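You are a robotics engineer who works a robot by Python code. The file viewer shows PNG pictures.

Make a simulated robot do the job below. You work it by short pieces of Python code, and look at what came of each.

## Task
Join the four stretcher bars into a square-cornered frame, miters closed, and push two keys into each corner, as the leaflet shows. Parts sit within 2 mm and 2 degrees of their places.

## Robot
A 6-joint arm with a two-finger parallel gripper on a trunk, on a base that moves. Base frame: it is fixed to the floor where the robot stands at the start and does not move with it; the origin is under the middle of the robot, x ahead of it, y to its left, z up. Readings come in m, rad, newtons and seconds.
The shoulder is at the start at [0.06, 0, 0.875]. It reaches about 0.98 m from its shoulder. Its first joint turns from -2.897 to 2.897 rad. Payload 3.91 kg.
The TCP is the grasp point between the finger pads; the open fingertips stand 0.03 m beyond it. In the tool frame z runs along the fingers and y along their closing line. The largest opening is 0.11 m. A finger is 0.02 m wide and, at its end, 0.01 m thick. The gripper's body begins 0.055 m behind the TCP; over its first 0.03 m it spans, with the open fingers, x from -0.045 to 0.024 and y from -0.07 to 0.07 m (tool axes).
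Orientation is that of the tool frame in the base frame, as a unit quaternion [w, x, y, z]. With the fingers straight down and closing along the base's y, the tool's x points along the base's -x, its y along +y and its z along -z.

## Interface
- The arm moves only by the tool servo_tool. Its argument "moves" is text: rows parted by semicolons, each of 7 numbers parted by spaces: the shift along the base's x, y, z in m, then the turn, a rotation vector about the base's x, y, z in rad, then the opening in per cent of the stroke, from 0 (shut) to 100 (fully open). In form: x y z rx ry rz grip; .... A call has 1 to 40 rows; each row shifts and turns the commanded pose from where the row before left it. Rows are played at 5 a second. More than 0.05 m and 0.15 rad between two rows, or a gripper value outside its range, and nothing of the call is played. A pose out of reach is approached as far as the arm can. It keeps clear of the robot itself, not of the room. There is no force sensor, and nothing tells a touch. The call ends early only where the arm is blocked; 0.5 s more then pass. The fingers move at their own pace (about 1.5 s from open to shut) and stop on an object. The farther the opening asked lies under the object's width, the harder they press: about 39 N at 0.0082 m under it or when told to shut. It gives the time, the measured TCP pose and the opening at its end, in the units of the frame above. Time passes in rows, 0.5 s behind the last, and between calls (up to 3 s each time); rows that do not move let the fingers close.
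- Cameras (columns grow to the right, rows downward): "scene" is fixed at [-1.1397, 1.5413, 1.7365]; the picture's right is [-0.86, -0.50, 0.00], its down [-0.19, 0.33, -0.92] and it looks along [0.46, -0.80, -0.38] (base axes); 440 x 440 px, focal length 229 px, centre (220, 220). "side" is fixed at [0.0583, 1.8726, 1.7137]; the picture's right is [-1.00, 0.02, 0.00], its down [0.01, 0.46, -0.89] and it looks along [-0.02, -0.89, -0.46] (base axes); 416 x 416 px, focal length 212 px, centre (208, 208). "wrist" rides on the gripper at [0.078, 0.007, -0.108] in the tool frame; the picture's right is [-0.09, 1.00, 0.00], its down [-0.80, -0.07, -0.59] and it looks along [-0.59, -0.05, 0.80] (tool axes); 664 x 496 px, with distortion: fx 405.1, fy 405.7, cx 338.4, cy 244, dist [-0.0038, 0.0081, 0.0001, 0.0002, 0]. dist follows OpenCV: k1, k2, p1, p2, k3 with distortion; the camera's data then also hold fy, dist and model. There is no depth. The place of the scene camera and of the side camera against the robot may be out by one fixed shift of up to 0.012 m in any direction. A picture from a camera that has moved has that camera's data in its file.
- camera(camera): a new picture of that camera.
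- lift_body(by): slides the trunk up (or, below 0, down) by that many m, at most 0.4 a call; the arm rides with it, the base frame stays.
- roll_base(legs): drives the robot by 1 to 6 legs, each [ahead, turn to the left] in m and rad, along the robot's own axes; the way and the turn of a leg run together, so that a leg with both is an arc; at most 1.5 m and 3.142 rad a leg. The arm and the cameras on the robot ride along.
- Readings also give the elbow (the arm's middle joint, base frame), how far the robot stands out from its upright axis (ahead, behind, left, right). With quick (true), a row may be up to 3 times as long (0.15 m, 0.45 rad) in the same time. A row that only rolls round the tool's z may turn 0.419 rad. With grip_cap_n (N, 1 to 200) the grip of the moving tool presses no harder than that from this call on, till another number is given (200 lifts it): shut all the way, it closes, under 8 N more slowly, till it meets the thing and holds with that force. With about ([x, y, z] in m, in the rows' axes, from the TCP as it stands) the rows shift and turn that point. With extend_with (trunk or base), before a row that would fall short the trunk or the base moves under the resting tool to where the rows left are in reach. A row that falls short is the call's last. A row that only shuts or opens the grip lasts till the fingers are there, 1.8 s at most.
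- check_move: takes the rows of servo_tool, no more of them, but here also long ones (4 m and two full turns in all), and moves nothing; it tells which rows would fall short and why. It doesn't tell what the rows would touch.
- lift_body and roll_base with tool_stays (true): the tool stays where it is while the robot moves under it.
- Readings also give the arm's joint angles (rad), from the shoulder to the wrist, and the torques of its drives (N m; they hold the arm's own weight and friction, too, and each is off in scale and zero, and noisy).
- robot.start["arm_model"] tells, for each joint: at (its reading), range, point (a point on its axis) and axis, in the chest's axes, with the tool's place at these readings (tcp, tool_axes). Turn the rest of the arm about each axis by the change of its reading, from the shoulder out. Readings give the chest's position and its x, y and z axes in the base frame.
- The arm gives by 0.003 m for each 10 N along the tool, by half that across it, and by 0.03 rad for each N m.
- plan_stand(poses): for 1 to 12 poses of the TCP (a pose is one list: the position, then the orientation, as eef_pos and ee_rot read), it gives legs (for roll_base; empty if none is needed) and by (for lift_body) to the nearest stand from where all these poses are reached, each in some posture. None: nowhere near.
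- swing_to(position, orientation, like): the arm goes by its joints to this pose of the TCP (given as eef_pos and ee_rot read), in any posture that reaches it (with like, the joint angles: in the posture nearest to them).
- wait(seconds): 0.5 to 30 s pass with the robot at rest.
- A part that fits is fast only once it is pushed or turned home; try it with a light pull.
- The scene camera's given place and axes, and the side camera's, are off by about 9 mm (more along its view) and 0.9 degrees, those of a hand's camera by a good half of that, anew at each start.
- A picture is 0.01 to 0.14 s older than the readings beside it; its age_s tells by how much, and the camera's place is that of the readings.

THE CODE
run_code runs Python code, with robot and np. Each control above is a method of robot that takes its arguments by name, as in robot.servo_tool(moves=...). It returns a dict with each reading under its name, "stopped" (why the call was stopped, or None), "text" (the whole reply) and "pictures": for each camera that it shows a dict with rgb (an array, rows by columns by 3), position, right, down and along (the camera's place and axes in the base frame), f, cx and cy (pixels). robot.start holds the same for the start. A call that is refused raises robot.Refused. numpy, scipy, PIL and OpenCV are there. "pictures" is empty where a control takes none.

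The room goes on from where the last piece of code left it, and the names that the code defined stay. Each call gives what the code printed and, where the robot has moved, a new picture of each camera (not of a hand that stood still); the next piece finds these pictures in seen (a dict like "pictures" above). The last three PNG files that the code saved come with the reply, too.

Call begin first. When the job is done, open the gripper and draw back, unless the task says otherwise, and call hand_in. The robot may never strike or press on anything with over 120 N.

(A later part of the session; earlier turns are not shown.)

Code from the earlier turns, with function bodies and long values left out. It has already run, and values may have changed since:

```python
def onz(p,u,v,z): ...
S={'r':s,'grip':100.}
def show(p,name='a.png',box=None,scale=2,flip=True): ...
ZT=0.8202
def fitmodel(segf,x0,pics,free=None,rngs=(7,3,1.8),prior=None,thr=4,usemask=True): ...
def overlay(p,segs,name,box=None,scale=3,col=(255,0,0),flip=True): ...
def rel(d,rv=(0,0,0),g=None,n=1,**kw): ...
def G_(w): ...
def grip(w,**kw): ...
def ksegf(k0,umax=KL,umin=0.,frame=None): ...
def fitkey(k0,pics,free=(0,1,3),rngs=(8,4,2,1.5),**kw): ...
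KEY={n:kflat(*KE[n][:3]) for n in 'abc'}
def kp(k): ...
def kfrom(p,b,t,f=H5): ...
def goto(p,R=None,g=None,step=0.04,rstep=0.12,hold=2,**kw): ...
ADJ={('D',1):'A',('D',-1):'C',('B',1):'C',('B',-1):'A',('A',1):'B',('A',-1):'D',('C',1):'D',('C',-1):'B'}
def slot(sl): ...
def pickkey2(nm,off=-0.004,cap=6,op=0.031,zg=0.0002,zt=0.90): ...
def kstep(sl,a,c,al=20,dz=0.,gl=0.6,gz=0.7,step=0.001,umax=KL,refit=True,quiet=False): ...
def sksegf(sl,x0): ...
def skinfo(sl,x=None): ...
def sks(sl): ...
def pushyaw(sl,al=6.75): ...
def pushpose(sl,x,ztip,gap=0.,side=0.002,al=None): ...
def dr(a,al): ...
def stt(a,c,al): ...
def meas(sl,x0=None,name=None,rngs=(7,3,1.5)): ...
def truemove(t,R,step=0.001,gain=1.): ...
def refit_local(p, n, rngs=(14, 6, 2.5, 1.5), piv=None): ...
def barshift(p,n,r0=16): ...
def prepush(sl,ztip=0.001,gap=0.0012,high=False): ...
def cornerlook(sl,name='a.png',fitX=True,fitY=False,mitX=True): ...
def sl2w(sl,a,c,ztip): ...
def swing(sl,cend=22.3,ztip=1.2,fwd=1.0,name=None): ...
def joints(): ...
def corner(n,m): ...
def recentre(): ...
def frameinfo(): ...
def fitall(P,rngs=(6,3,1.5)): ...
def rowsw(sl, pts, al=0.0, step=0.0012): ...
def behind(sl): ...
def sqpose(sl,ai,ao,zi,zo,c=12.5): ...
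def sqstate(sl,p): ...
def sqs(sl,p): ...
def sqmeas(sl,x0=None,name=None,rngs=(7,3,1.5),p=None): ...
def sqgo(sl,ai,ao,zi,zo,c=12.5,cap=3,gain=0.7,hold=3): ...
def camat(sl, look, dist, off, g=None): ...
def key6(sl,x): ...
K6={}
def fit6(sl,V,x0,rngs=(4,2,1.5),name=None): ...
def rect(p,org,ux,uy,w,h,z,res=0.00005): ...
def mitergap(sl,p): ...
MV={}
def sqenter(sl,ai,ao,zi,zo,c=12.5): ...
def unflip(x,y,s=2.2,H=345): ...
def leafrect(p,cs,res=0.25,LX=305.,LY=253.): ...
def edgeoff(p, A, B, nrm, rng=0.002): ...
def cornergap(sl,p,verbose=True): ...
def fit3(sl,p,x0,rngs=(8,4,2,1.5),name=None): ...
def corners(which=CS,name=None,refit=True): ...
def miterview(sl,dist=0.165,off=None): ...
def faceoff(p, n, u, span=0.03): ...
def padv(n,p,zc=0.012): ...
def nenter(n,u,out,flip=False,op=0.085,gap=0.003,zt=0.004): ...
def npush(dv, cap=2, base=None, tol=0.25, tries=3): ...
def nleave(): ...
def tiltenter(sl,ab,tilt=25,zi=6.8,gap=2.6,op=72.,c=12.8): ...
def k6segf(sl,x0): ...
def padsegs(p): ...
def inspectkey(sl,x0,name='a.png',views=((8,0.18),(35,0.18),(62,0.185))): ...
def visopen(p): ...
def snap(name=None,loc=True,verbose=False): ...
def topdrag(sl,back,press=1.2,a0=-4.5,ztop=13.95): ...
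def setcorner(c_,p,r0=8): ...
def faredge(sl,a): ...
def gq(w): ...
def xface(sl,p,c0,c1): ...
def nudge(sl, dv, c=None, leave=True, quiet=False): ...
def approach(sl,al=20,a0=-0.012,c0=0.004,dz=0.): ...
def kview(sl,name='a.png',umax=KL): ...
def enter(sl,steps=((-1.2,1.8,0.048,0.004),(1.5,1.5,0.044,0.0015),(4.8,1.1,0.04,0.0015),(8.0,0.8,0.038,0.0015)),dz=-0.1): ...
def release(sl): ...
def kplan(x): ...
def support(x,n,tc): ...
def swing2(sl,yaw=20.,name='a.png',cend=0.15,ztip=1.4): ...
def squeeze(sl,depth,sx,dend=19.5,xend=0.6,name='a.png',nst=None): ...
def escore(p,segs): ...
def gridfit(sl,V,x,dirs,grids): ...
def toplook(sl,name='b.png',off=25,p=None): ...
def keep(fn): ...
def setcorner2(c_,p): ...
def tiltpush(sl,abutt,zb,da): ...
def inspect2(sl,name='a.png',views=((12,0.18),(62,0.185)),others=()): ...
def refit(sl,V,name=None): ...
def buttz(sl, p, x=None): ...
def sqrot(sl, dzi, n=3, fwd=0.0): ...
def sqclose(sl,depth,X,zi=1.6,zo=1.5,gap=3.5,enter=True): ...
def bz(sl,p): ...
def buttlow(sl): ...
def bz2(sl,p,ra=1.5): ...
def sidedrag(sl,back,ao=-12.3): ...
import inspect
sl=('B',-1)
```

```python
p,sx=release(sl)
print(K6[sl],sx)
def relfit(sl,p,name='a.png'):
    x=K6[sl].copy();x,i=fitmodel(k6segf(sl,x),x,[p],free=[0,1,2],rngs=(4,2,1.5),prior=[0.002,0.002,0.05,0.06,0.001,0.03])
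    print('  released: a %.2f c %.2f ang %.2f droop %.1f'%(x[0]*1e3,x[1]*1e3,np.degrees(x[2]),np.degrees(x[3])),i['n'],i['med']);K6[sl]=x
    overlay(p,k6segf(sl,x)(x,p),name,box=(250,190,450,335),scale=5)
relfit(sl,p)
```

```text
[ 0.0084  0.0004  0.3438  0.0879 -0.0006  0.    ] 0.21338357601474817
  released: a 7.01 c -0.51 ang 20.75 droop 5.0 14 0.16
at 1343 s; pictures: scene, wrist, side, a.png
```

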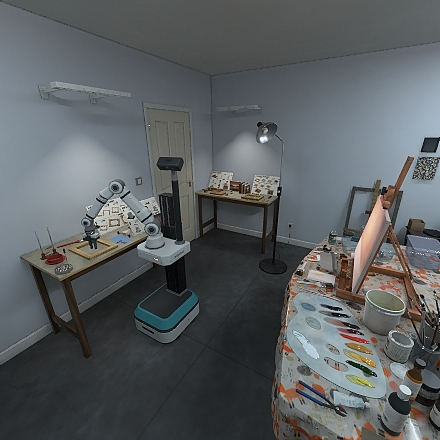

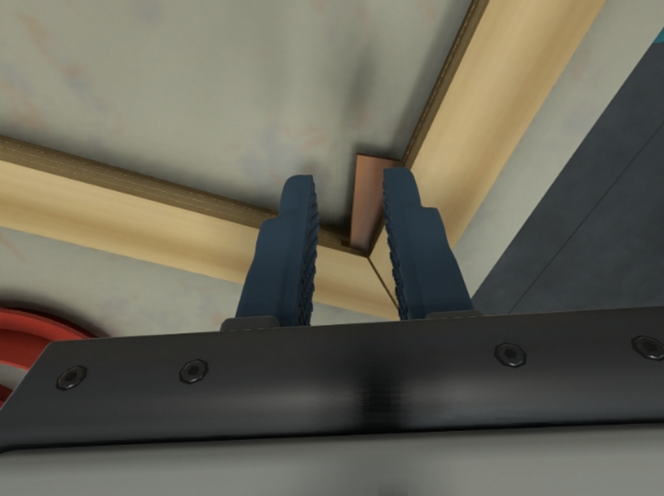

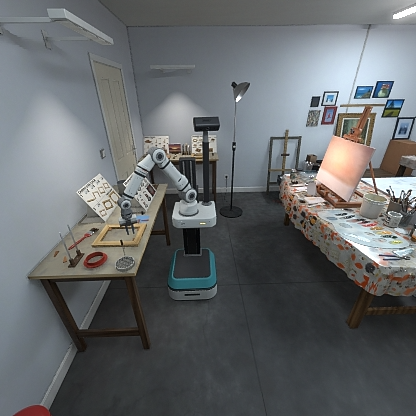

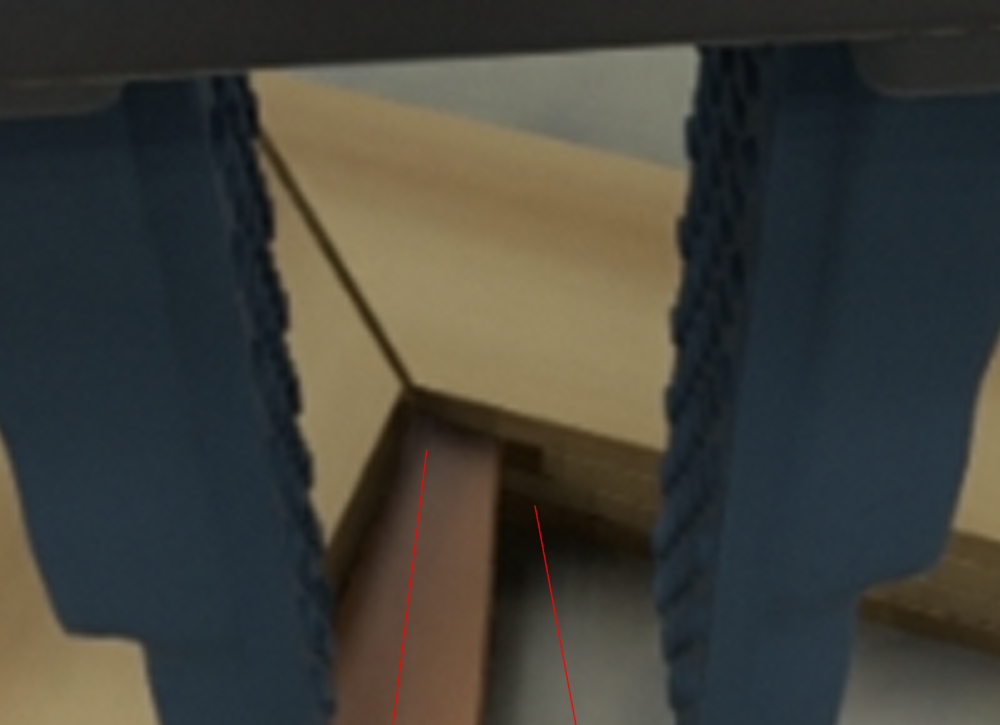

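```python
print('X %.2f Y %.2f'%(barshift(p,'B',r0=12),barshift(p,'A',r0=8)))
K6[sl]=np.array([0.008,0.0,np.radians(6.75),0.088,-0.0006,0])
p,sx,sy=toplook(sl)
```

```text
X 0.29 Y 1.19
  ('B', -1) depth 7.69 (a 7.90) c -1.52 ang 8.72 | near butt a -48.46 c 0.39 | X 0.21 Y 1.13 141 0.11 17
at 1347 s; pictures: scene, wrist, side, b.png
```

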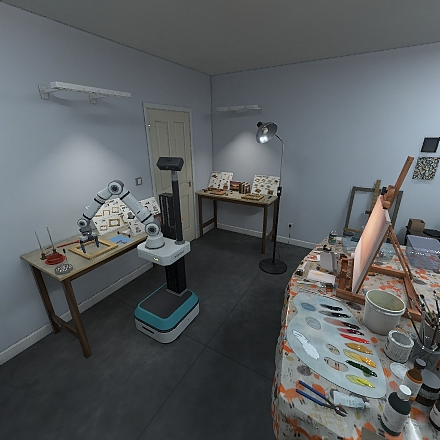

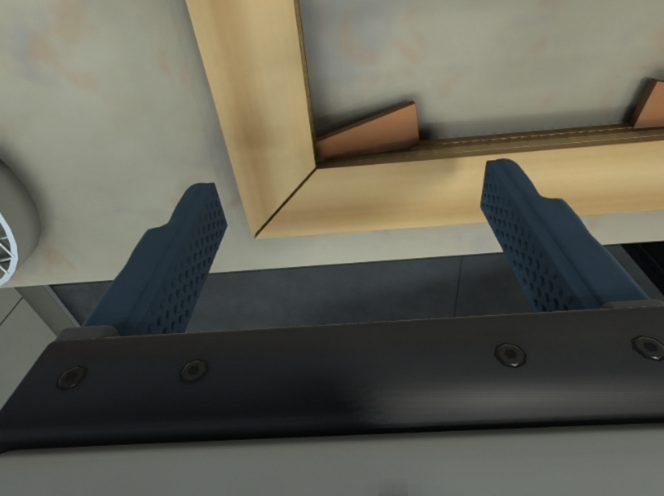

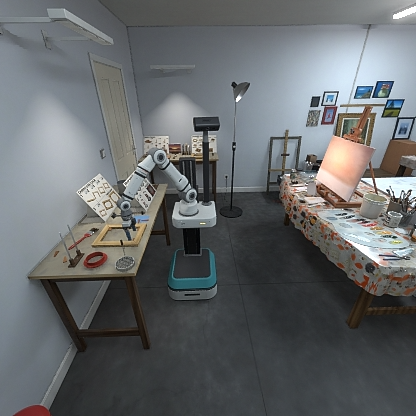

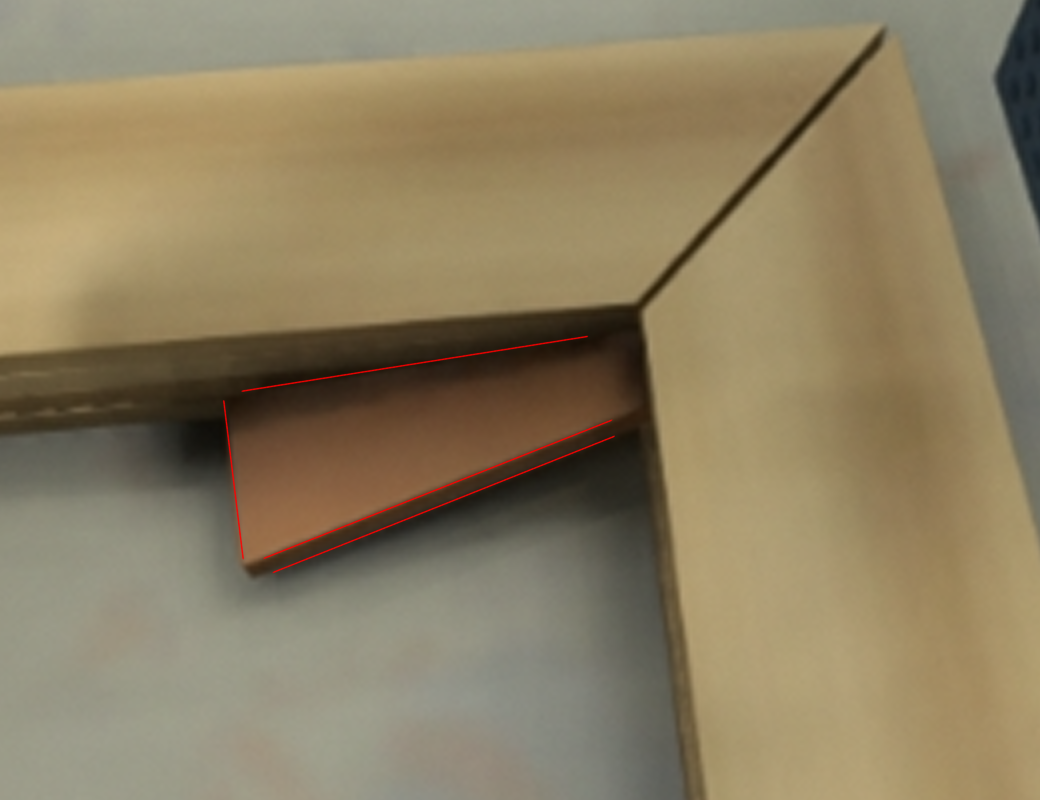

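```python
p=nudge(('A',1),-0.8)
p,sx,sy=toplook(sl)
```

```text
nudge ('A', 1) want -0.66 at the finger, moved -1.33; op 82.4/82.2 8
  ('B', -1) depth 7.47 (a 7.61) c -0.37 ang 8.86 | near butt a -48.75 c 1.68 | X 0.14 Y 0.11 145 0.11 20
at 1358 s; pictures: scene, wrist, side, b.png
```

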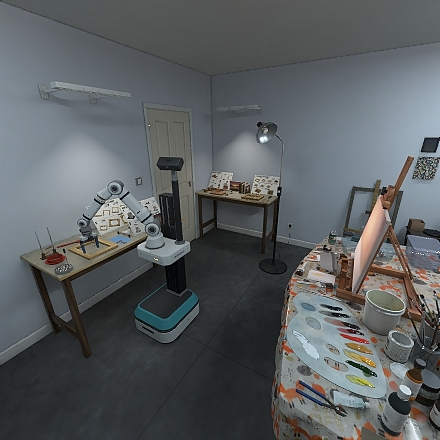

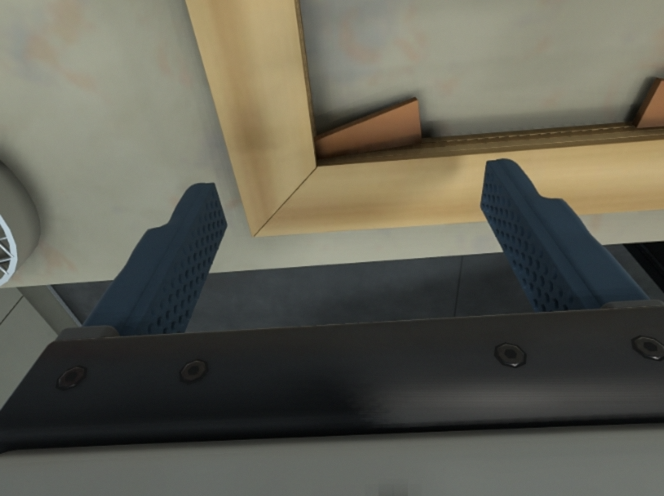

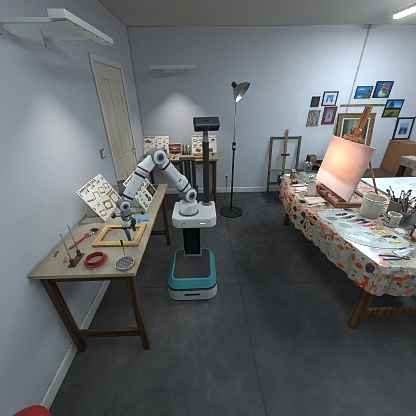

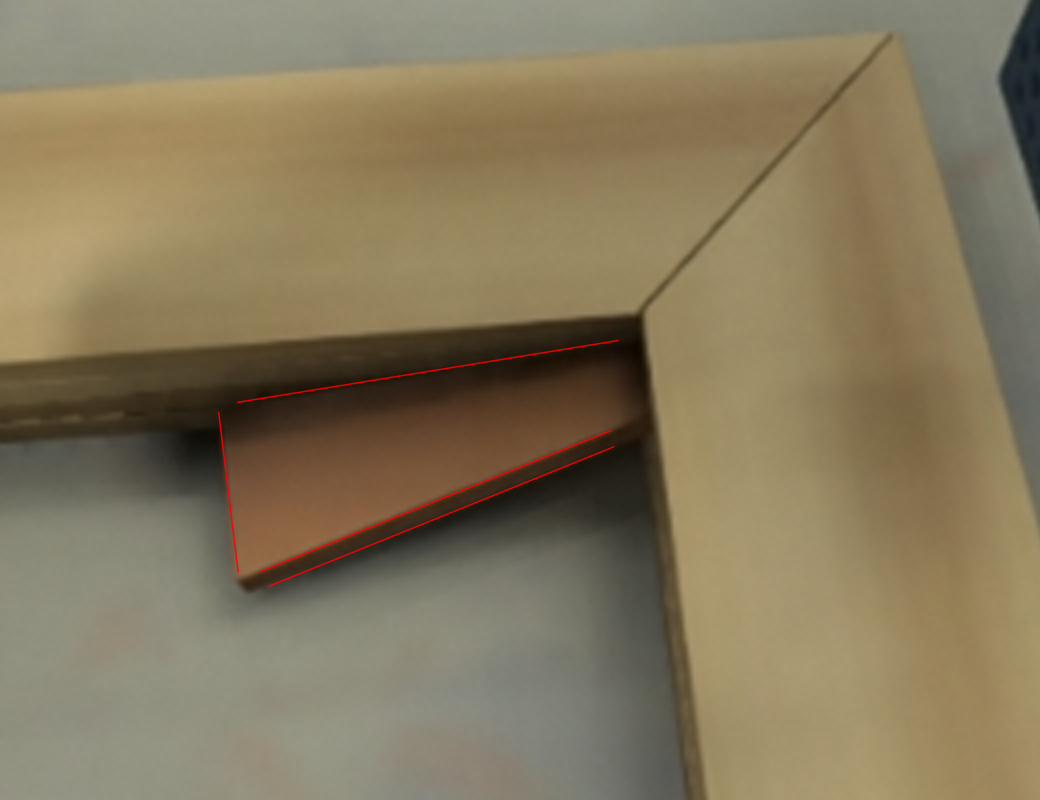

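```python
def squeeze(sl,depth,sx,dend=19.5,xend=0.3,name='a.png',nst=None,dc=0.,c0=12.3):
    zi=1.0 if sl[1]>0 else 2.0;zo=zi+5.0;ab=sx+depth-56.4
    p=sqenter(sl,ab-4.0,38+sx+4.3,zi+0.2,zo+0.2,c=c0+dc)
    sqgo(sl,ab-0.6,38+sx+1.0,zi,zo,c=c0+dc);p=snap();print('  ',sqs(sl,p),'X %.2f'%barshift(p,sl[0],r0=12))
    n=max(1,int(round((dend-depth)/3.9))) if nst is None else nst;zb=lambda d:-0.87*(56-d)/(d+1)
    s_=sqstate(sl,p);cs=s_[1]
    for k in range(1,n+1):
        d=depth+(dend-depth)*k/n;X=sx+(xend-sx)*k/n;z=zi+(zb(d)-zb(depth))+0.55*k;off=max(0,(19.8-zo)*(zo-z)/78)
        s_=sqstate(sl,p);cw=max(c0-0.5,cs-dc*k/n);cm=(s_[1]+s_[4])/2
        sqgo(sl,X+d-56.4,38+X+off+0.1,z,zo,c=cm+1.6*(cw-s_[1]));p=snap();print('  ',sqs(sl,p),'X %.2f'%barshift(p,sl[0],r0=12))
    if name: show(p,name,box=(150,60,560,330),scale=3.2)
    s_=sqstate(sl,p);x=K6[sl].copy();x[0]=(s_[0]+56.6)/1e3;x[1]=0.0003;x[2]=np.radians(6.75);x[3]=0.04;K6[sl]=x
    grip(p['open']+0.008,grip_cap_n=200);rel((0,0,0.035),n=3)
squeeze(sl,7.47,sx,dend=20,xend=0.0,dc=1.7)
p,sx,sy=toplook(sl)
```

```text
inner a -49.2 c 13.9 z 2.0 | outer a 39.1 c 14.4 z 6.0 | op 88.4 X 0.22
   inner a -45.0 c 13.4 z 4.8 | outer a 37.9 c 13.9 z 7.2 | op 82.9 X -0.54
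   inner a -40.2 c 13.0 z 4.9 | outer a 38.2 c 13.4 z 5.8 | op 78.4 X 0.18
   inner a -36.6 c 12.4 z 7.4 | outer a 37.7 c 12.7 z 7.7 | op 74.3 X -0.13
  ('B', -1) depth 20.55 (a 20.28) c 0.20 ang 6.09 | near butt a -36.11 c -0.47 | X -0.28 Y 0.46 110 0.07 21
at 1371 s; pictures: scene, wrist, side, a.png, b.png
```

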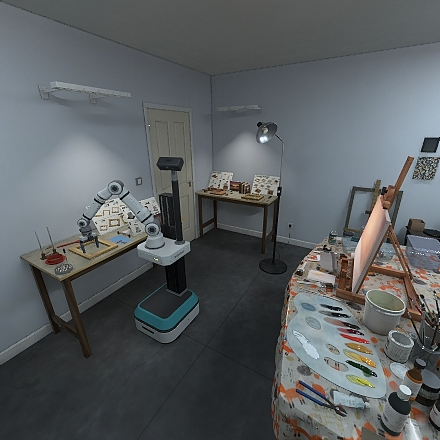

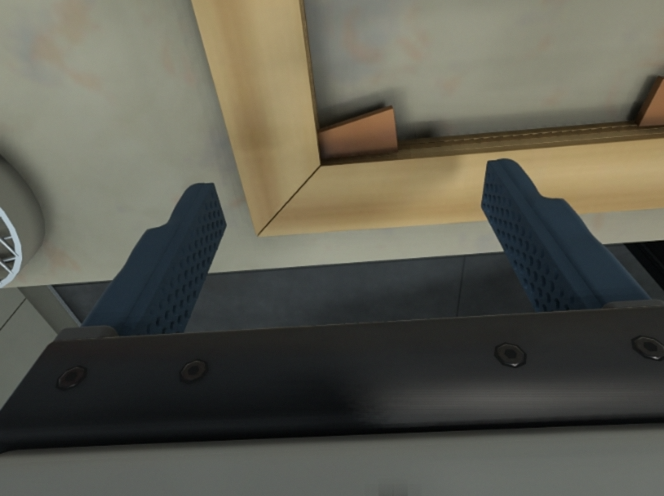

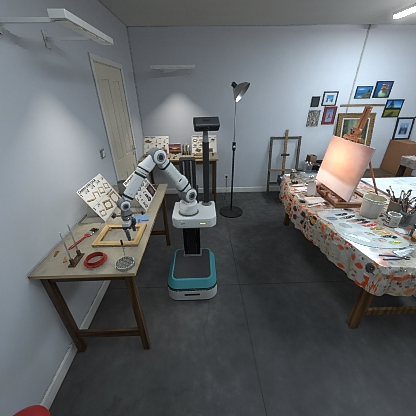

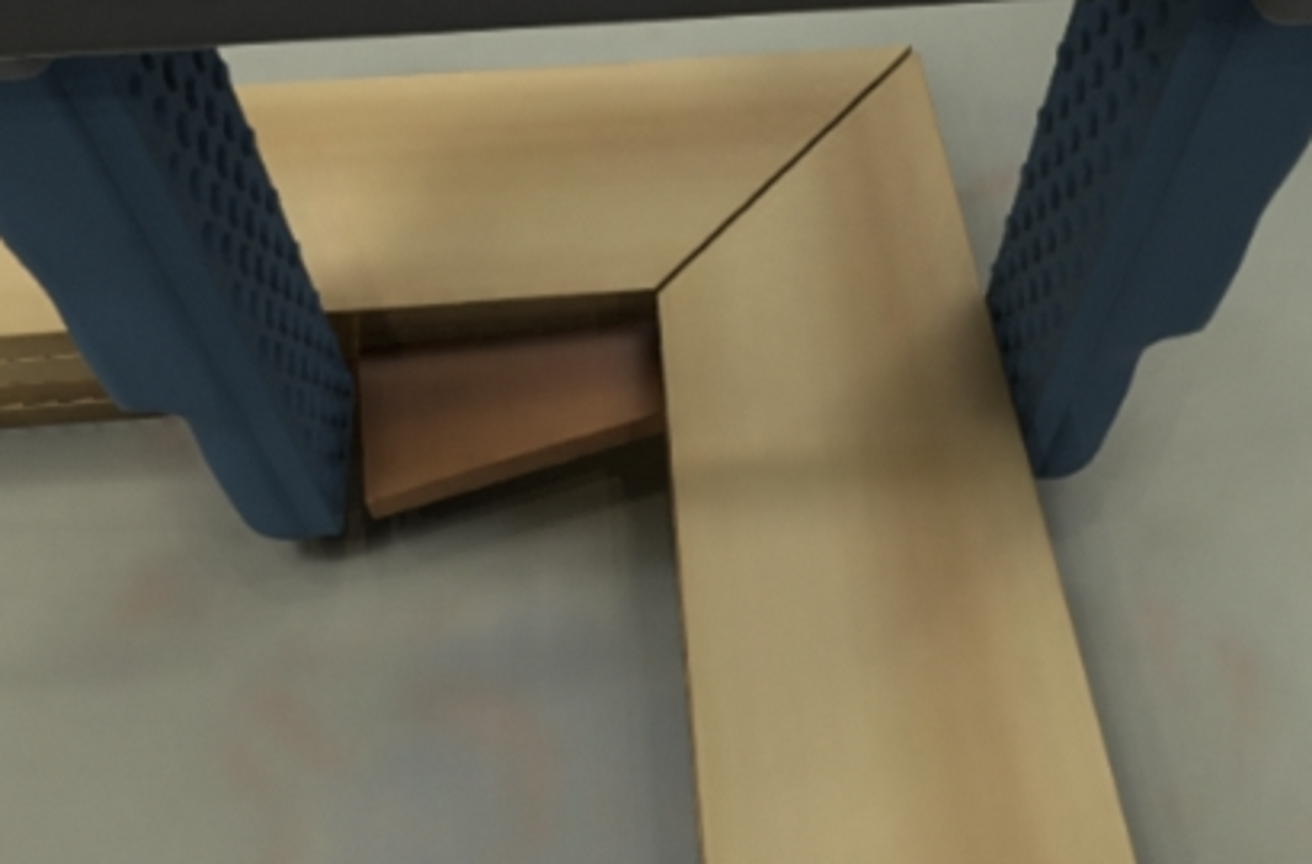

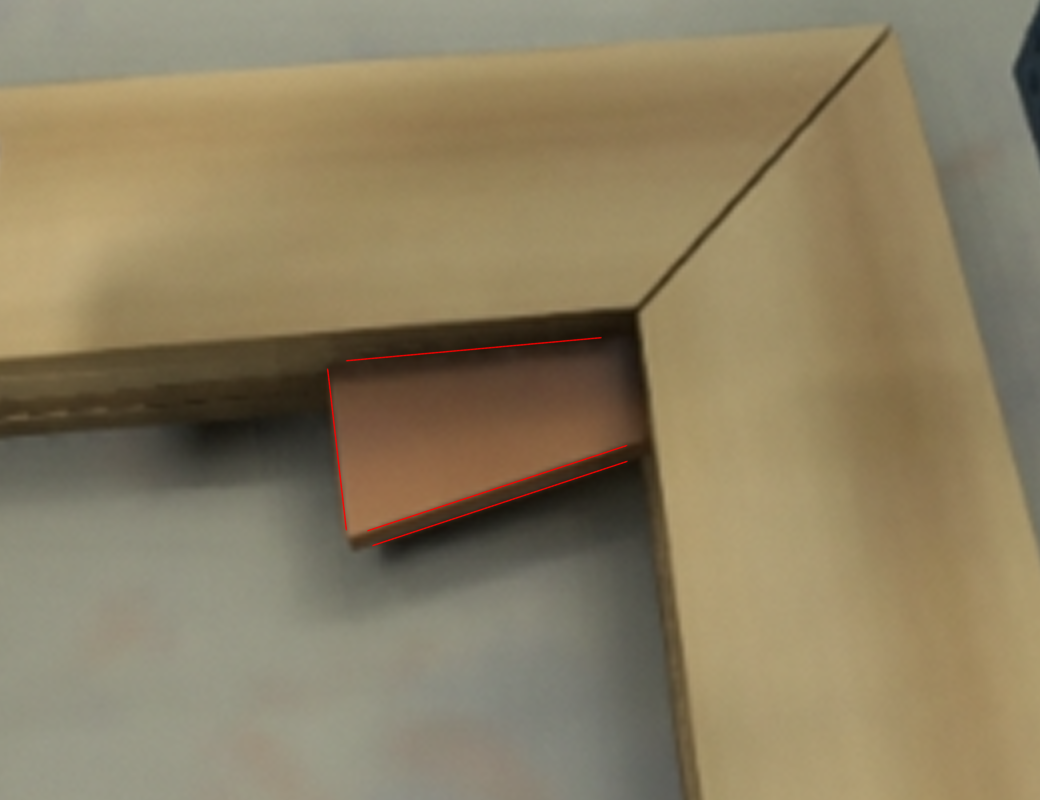

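```python
def finish(sl,X,ws=(72.6,70.6),zi=None,name='b.png'):
    zi=(1.6 if sl[1]>0 else 5.0) if zi is None else zi
    ao=38+X;ai=ao-ws[-1];p=sqenter(sl,ai-7.0,ao+7.0,zi,zi)
    for it in range(3):
        s_=sqstate(sl,p);e=(ai+ao)/2-(s_[0]+s_[3])/2
        if abs(e)<0.3: break
        O,e1,e2,zc=slot(sl);rel(np.r_[e1*e*0.8/1e3,0],n=1);rel((0,0,0));p=snap()
    print('  open ',sqs(sl,p))
    for w in ws:
        grip((w+6)/1e3,grip_cap_n=200);grip(w/1e3,grip_cap_n=200);p=snap();print('  shut ',sqs(sl,p),'X %.2f Y %.2f'%(barshift(p,sl[0],r0=12),barshift(p,ADJ[sl],r0=6)))
    if name: show(p,name,box=(150,60,560,330),scale=2.5)
    grip(p['open']+0.008,grip_cap_n=200);rel((0,0,0.035),n=3)
    x=K6[sl].copy();x[0]=(94.8-ws[-1]+X)/1e3;K6[sl]=x
finish(sl,0.1)
V=inspect2(sl)
```

```text
open  inner a -39.2 c 12.3 z 4.4 | outer a 44.9 c 12.4 z 4.3 | op 84.2
  shut  inner a -33.4 c 12.5 z 5.0 | outer a 39.0 c 12.6 z 4.9 | op 72.4 X 0.48 Y 0.54
  shut  inner a -32.3 c 12.6 z 4.6 | outer a 38.3 c 12.6 z 4.5 | op 70.6 X 0.22 Y 0.52
('B', -1) X in/out 0.23 0.16  Y in/out 0.16 -0.09 line [0.04 0.12 0.17] gap [1.34 1.26 1.37] => B out by 0.78, A out by 1.09
  X [0.1, 0.36] Y [0.18, 0.38] [26, 9]
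('B', -1) tip a 24.47 c 1.12 ang 5.59 droop 2.04 dz -0.56 roll 0.32 | near butt a -31.91 c -0.04 176 0.06 sd [0.05 0.17 4.03 4.13 0.08 2.68]
at 1383 s; pictures: scene, wrist, side, b.png, a.png
```

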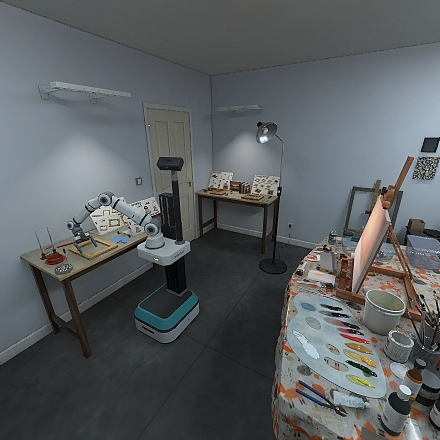

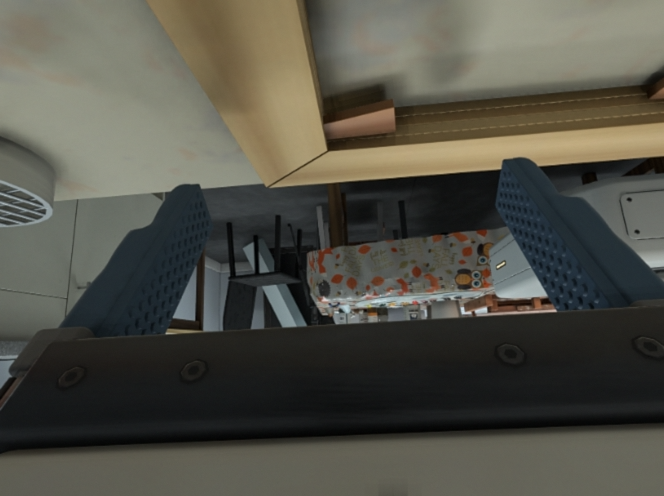

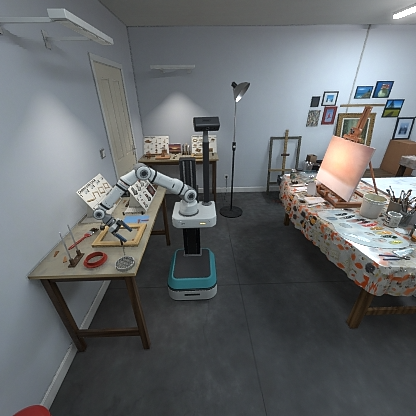

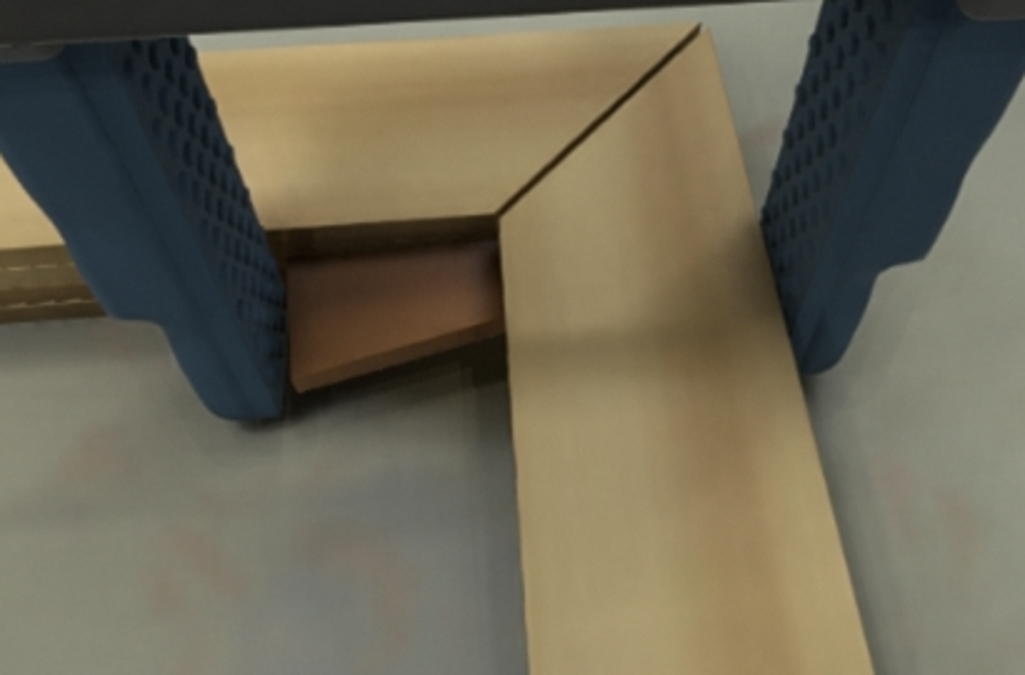

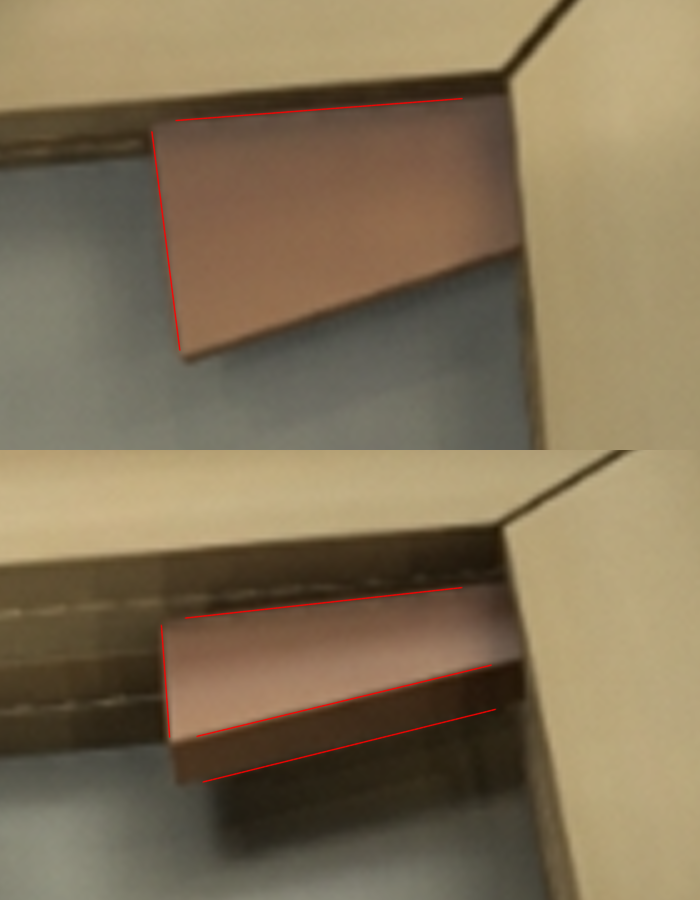

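```python
goto([S['cp'][0],S['cp'][1],0.91],step=0.012,hold=0)
sl=('B',1)
MV[sl]=p=miterview(sl);cornergap(sl,p);print(keep(lambda:setcorner2(sl,p)))
goto([S['cp'][0],S['cp'][1],0.91],step=0.012,hold=0)
p=pickkey2('e',zg=0.0005)
overlay(p,ksegf(S['kraw'],frame='tool')(S['kraw'],p),'a.png',box=(250,190,450,335),scale=4)
```

```text
('B', 1) X in/out 0.19 -0.20  Y in/out 0.55 0.39 line [-0.1  -0.14 -0.15] gap [0.5  0.34 0.39] => B out by 0.48, C out by 0.10
{'B': np.float64(0.23555805457293577), 'C': np.float64(0.40705698075284624)}
Traceback (most recent call last):
  File "code169", line 5, in <module>
    p=pickkey2('e',zg=0.0005)
  File "code68", line 37, in pickkey2
    k,i=fitkey(k,[p]);assert i['n']>35 and i['med']<0.45,i
                             ^^^^^^^^^^^^^^^^^^^^^^^^^^^
AssertionError: {'n': 29, 'med': 0.56, 'sd': array([0.1 , 0.16, 5.57])}
at 1394 s; pictures: scene, wrist, side
```

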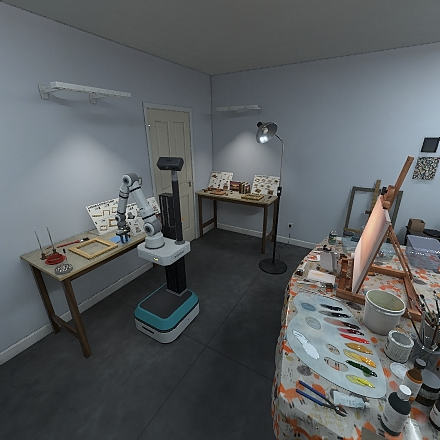

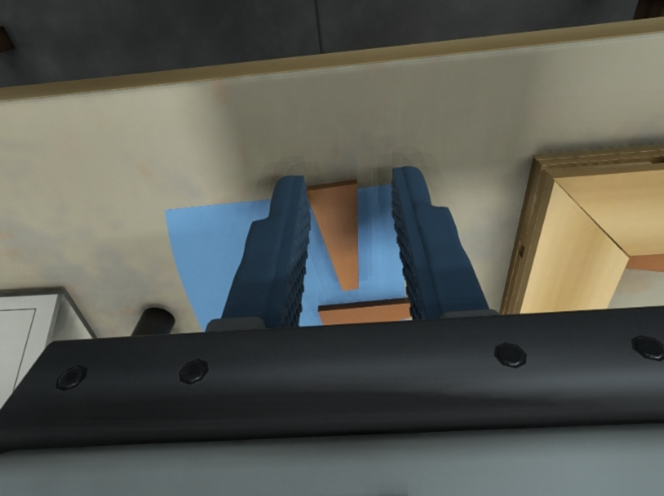

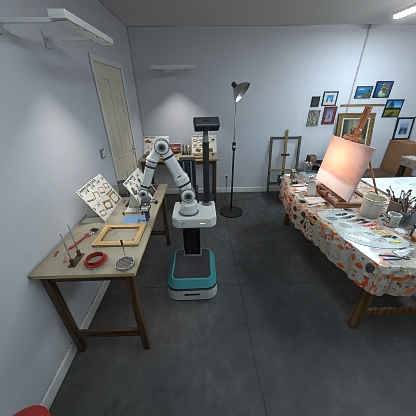

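```python
p=S['p']
k=kfrom(p,(331,187),(350,290),f=lambda u,v:(u,v));k[2]+=0.0004
k,i=fitkey(k,[p]);print(kp(k),i);KEY['e']=k
p=pickkey2('e',zg=0.0005,zt=0.875)
overlay(p,ksegf(S['kraw'],frame='tool')(S['kraw'],p),'a.png',box=(250,190,450,335),scale=4)
```

```text
[509.34 406.61 823.05][3.64 0.   0.  ] {'n': 73, 'med': 0.14, 'sd': array([0.06, 0.06, 2.07])}
pre [  4.25   0.86 -28.18][ 0.06 -0.09  0.3 ] free [  4.29   0.86 -28.18][ 0.04 -0.71  0.3 ] z 1.02 74 0.09
held [  4.89   0.38 -28.2 ][-0.57  0.46  0.3 ] 74 0.14 0.0199
at 1401 s; pictures: scene, wrist, side, a.png
```

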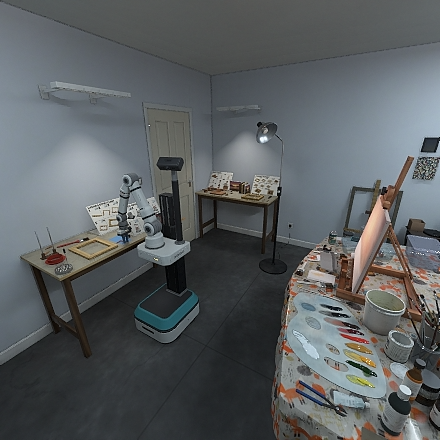

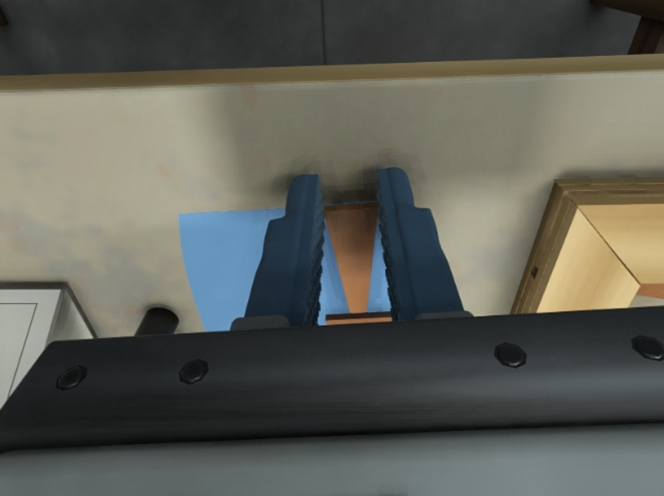

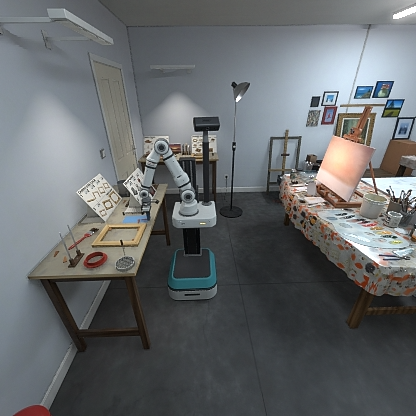

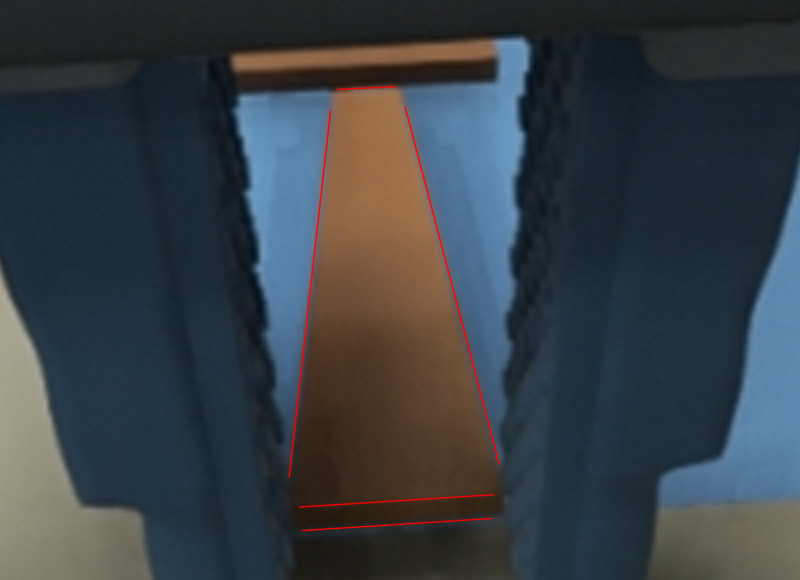

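```python
sl=('B',1)
p=approach(sl)
kstep(sl,-8,2.8,dz=-0.1);kstep(sl,-4.5,2.0,dz=-0.1)
grip(0,grip_cap_n=2)
for i in range(4):
    v,sx,sy=kstep(sl,-3.3,2.0,dz=-0.1,gz=0.6)
    if abs(v[3]+0.1)<0.3: break
kview(sl)
```

```text
tip a -12.5 c 3.7 ang 19.9 dz 0.57 | butt a -67.4 c 16.6 dz 0.15 | X 0.32 Y 0.25 pitch 0.26 25 q7 -0.784
tip a -8.1 c 3.5 ang 19.9 dz -0.29 | butt a -63.0 c 16.4 dz -0.77 | X 0.27 Y 0.25 | pitch 0.36 yaw -0.51 x 4.77
tip a -3.3 c 2.8 ang 19.9 dz 0.61 | butt a -58.2 c 15.5 dz 0.53 | X 0.21 Y 0.28 | pitch 0.03 yaw -0.43 x 4.89
tip a -3.4 c 2.6 ang 19.9 dz -0.98 | butt a -58.3 c 15.4 dz -1.05 | X 0.25 Y 0.31 | pitch 0.02 yaw -0.50 x 4.80
tip a -3.3 c 2.6 ang 19.9 dz -0.14 | butt a -58.2 c 15.4 dz -0.25 | X 0.29 Y 0.23 | pitch 0.01 yaw -0.45 x 4.80
at 1412 s; pictures: scene, wrist, side, a.png
```

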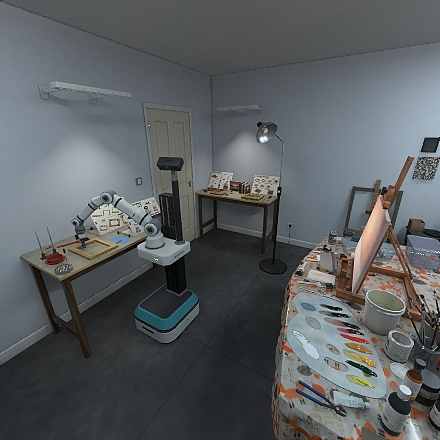

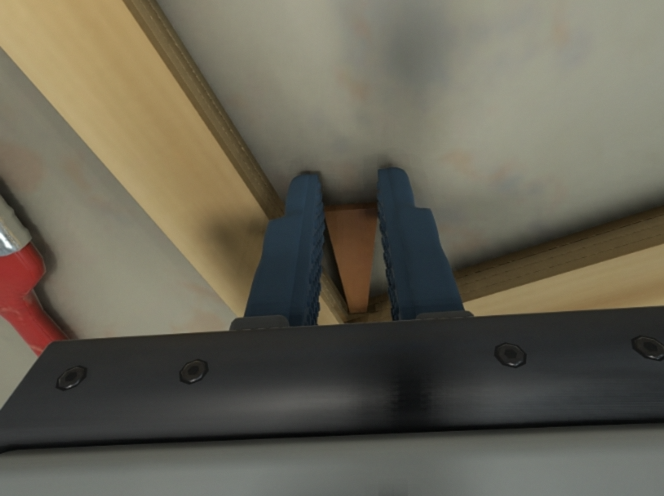

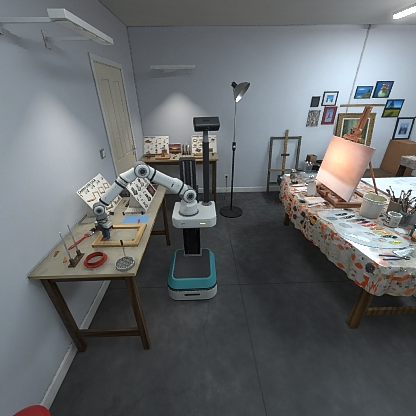

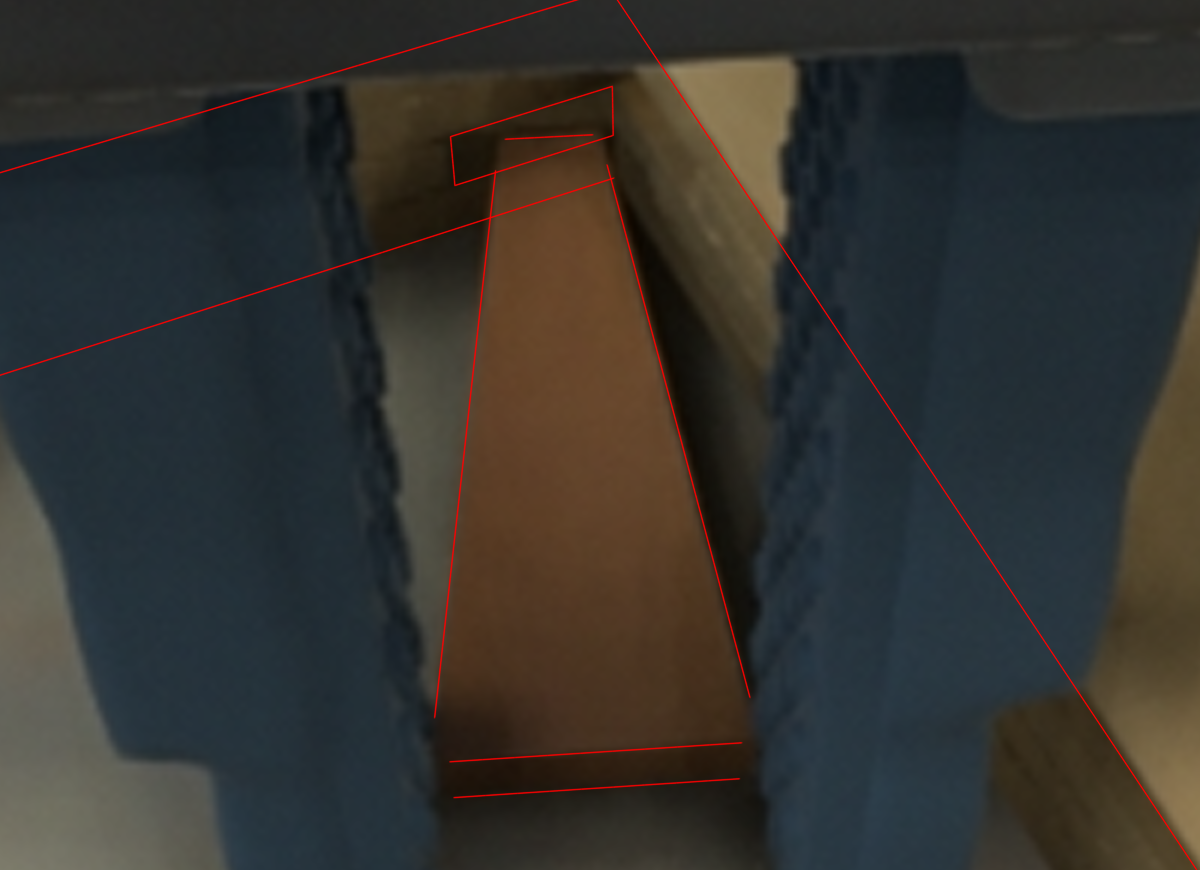

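```python
ok=enter(sl,dz=-0.15)
kview(sl,umax=0.038)
```

```text
tip a -1.1 c 1.1 ang 19.9 dz -0.19 | butt a -56.0 c 13.8 dz -0.29 | X 0.51 Y 0.24 | pitch 0.01 yaw -0.44 x 4.79
tip a 1.4 c 1.3 ang 19.9 dz -0.33 | butt a -53.5 c 14.1 dz -0.45 | X 0.58 Y 0.25 | pitch 0.01 yaw -0.45 x 4.78
tip a 4.1 c 1.1 ang 19.8 dz -0.61 | butt a -50.8 c 13.8 dz -0.73 | X 0.57 Y 0.23 | pitch 0.01 yaw -0.41 x 4.79
tip a 8.1 c 0.9 ang 19.8 dz -0.26 | butt a -46.9 c 13.6 dz -0.35 | X 0.58 Y 0.16 | pitch 0.01 yaw -0.36 x 4.77
at 1415 s; pictures: scene, wrist, side, a.png
```

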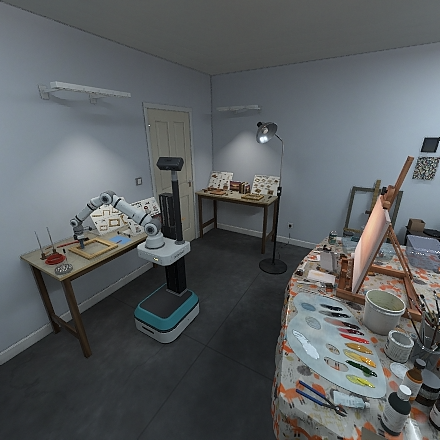

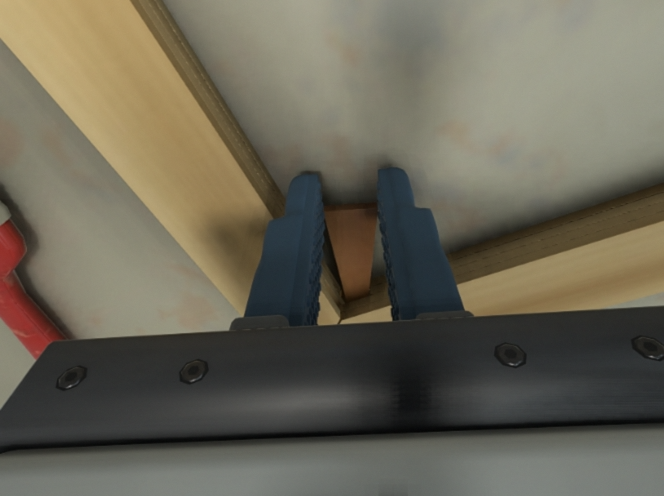

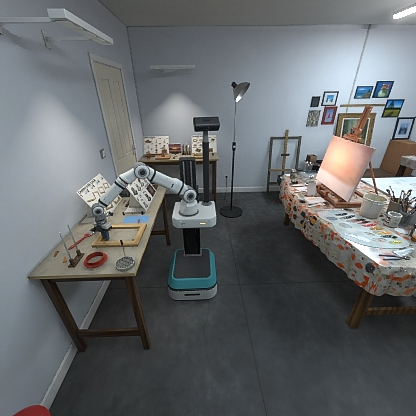

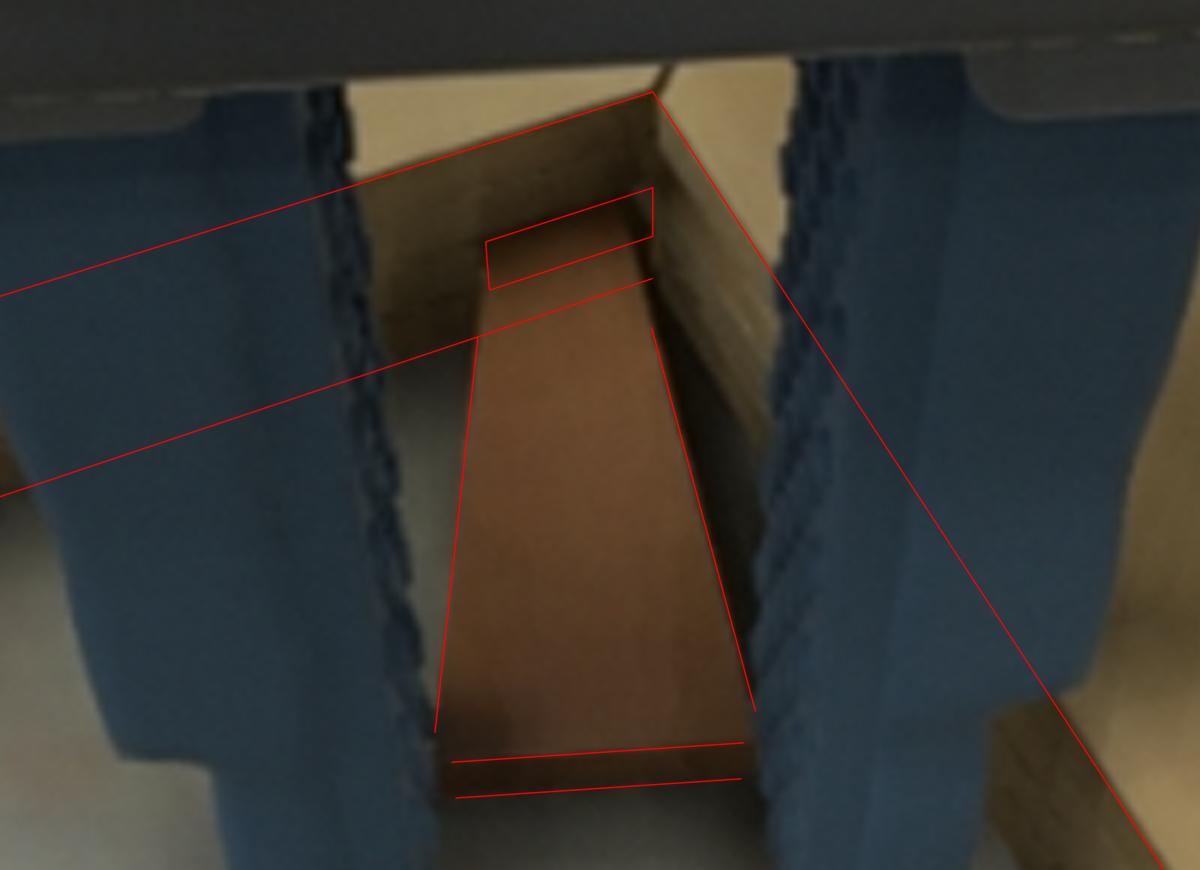

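```python
p,sx=release(sl)
print(K6[sl],sx,barshift(p,ADJ[sl],r0=8))
relfit(sl,p)
```

```text
[ 0.0081  0.0009  0.3459  0.0936 -0.0006  0.    ] 0.5821703715936538 0.08270736469578877
  released: a 8.01 c 0.24 ang 13.94 droop 5.4 115 0.15
at 1418 s; pictures: scene, wrist, side, a.png
```

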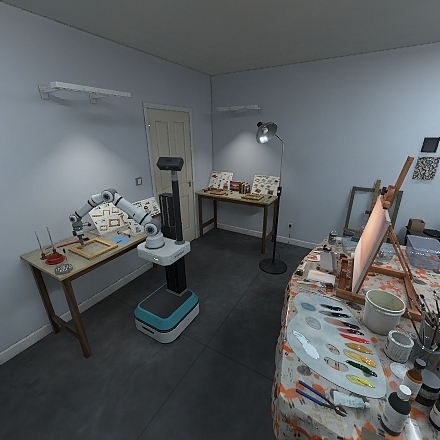

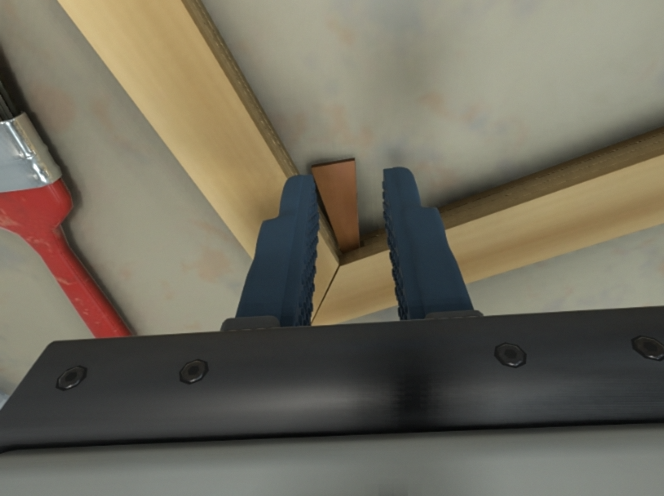

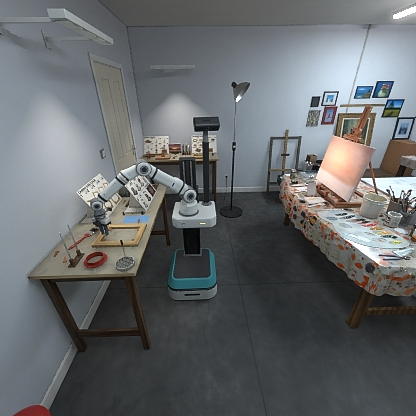

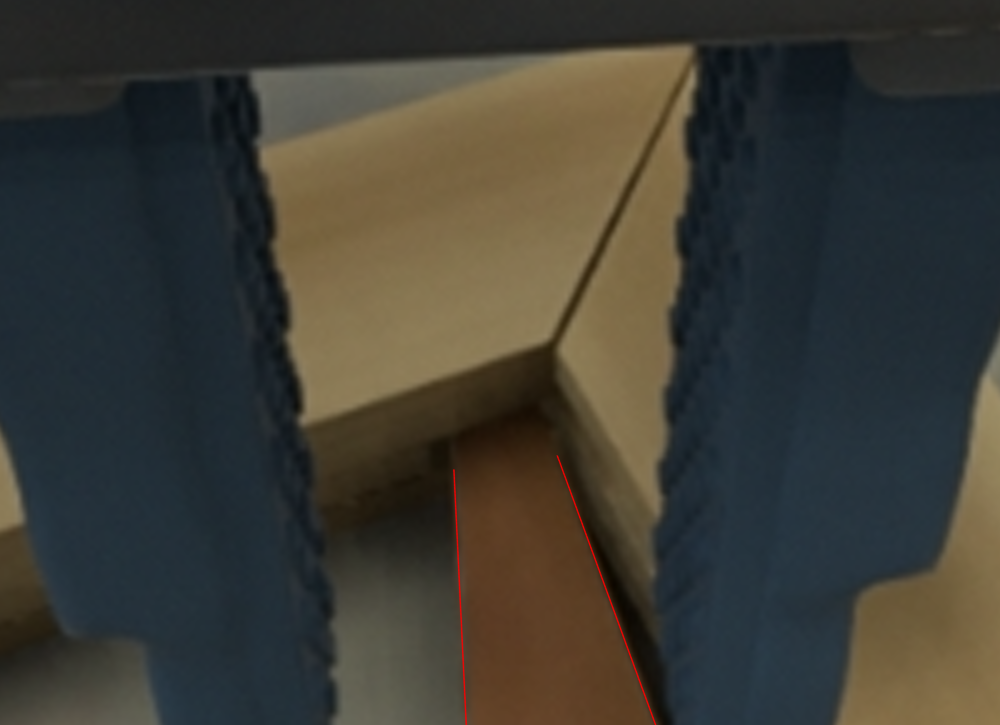

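```python
p=S['p']
for uv in [(72,205),(62,232),(100,290),(133,335),(60,180),(25,115),(0,70)]:
    print(uv,(onz(p,*uv,ZT+0.008)*1000).round(1))
src=inspect.getsource(swing2).replace("cend=0.15,ztip=1.4):","cend=0.15,ztip=1.4,op=105.):").replace("tc=fb@tt+1.0;op=105.","tc=fb@tt+1.0")
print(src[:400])
```

```text
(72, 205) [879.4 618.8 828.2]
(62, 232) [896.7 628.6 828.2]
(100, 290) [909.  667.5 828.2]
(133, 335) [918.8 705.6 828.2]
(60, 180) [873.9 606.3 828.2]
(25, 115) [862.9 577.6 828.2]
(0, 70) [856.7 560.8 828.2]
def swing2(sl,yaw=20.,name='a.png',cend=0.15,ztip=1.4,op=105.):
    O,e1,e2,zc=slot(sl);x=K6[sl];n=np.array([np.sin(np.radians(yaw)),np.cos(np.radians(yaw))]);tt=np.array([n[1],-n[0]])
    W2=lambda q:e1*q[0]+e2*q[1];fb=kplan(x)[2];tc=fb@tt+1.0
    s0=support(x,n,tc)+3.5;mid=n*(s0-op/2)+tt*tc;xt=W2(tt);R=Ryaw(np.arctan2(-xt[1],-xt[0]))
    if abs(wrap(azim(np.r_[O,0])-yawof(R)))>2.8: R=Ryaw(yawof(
at 1418 s; pictures: none, as the robot has not moved
```

```python
swing2(sl)
p,sx,sy=toplook(sl)
```

```text
swung: travel 8.7 op 86.4/85.6 ztip 1.7 X 0.36->0.34 Y 0.13->0.08 5
  ('B', 1) depth 8.44 (a 8.73) c 0.62 ang 6.09 | near butt a -47.66 c -0.05 | X 0.29 Y 0.21 155 0.2 61
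at 1435 s; pictures: scene, wrist, side, a.png, b.png
```

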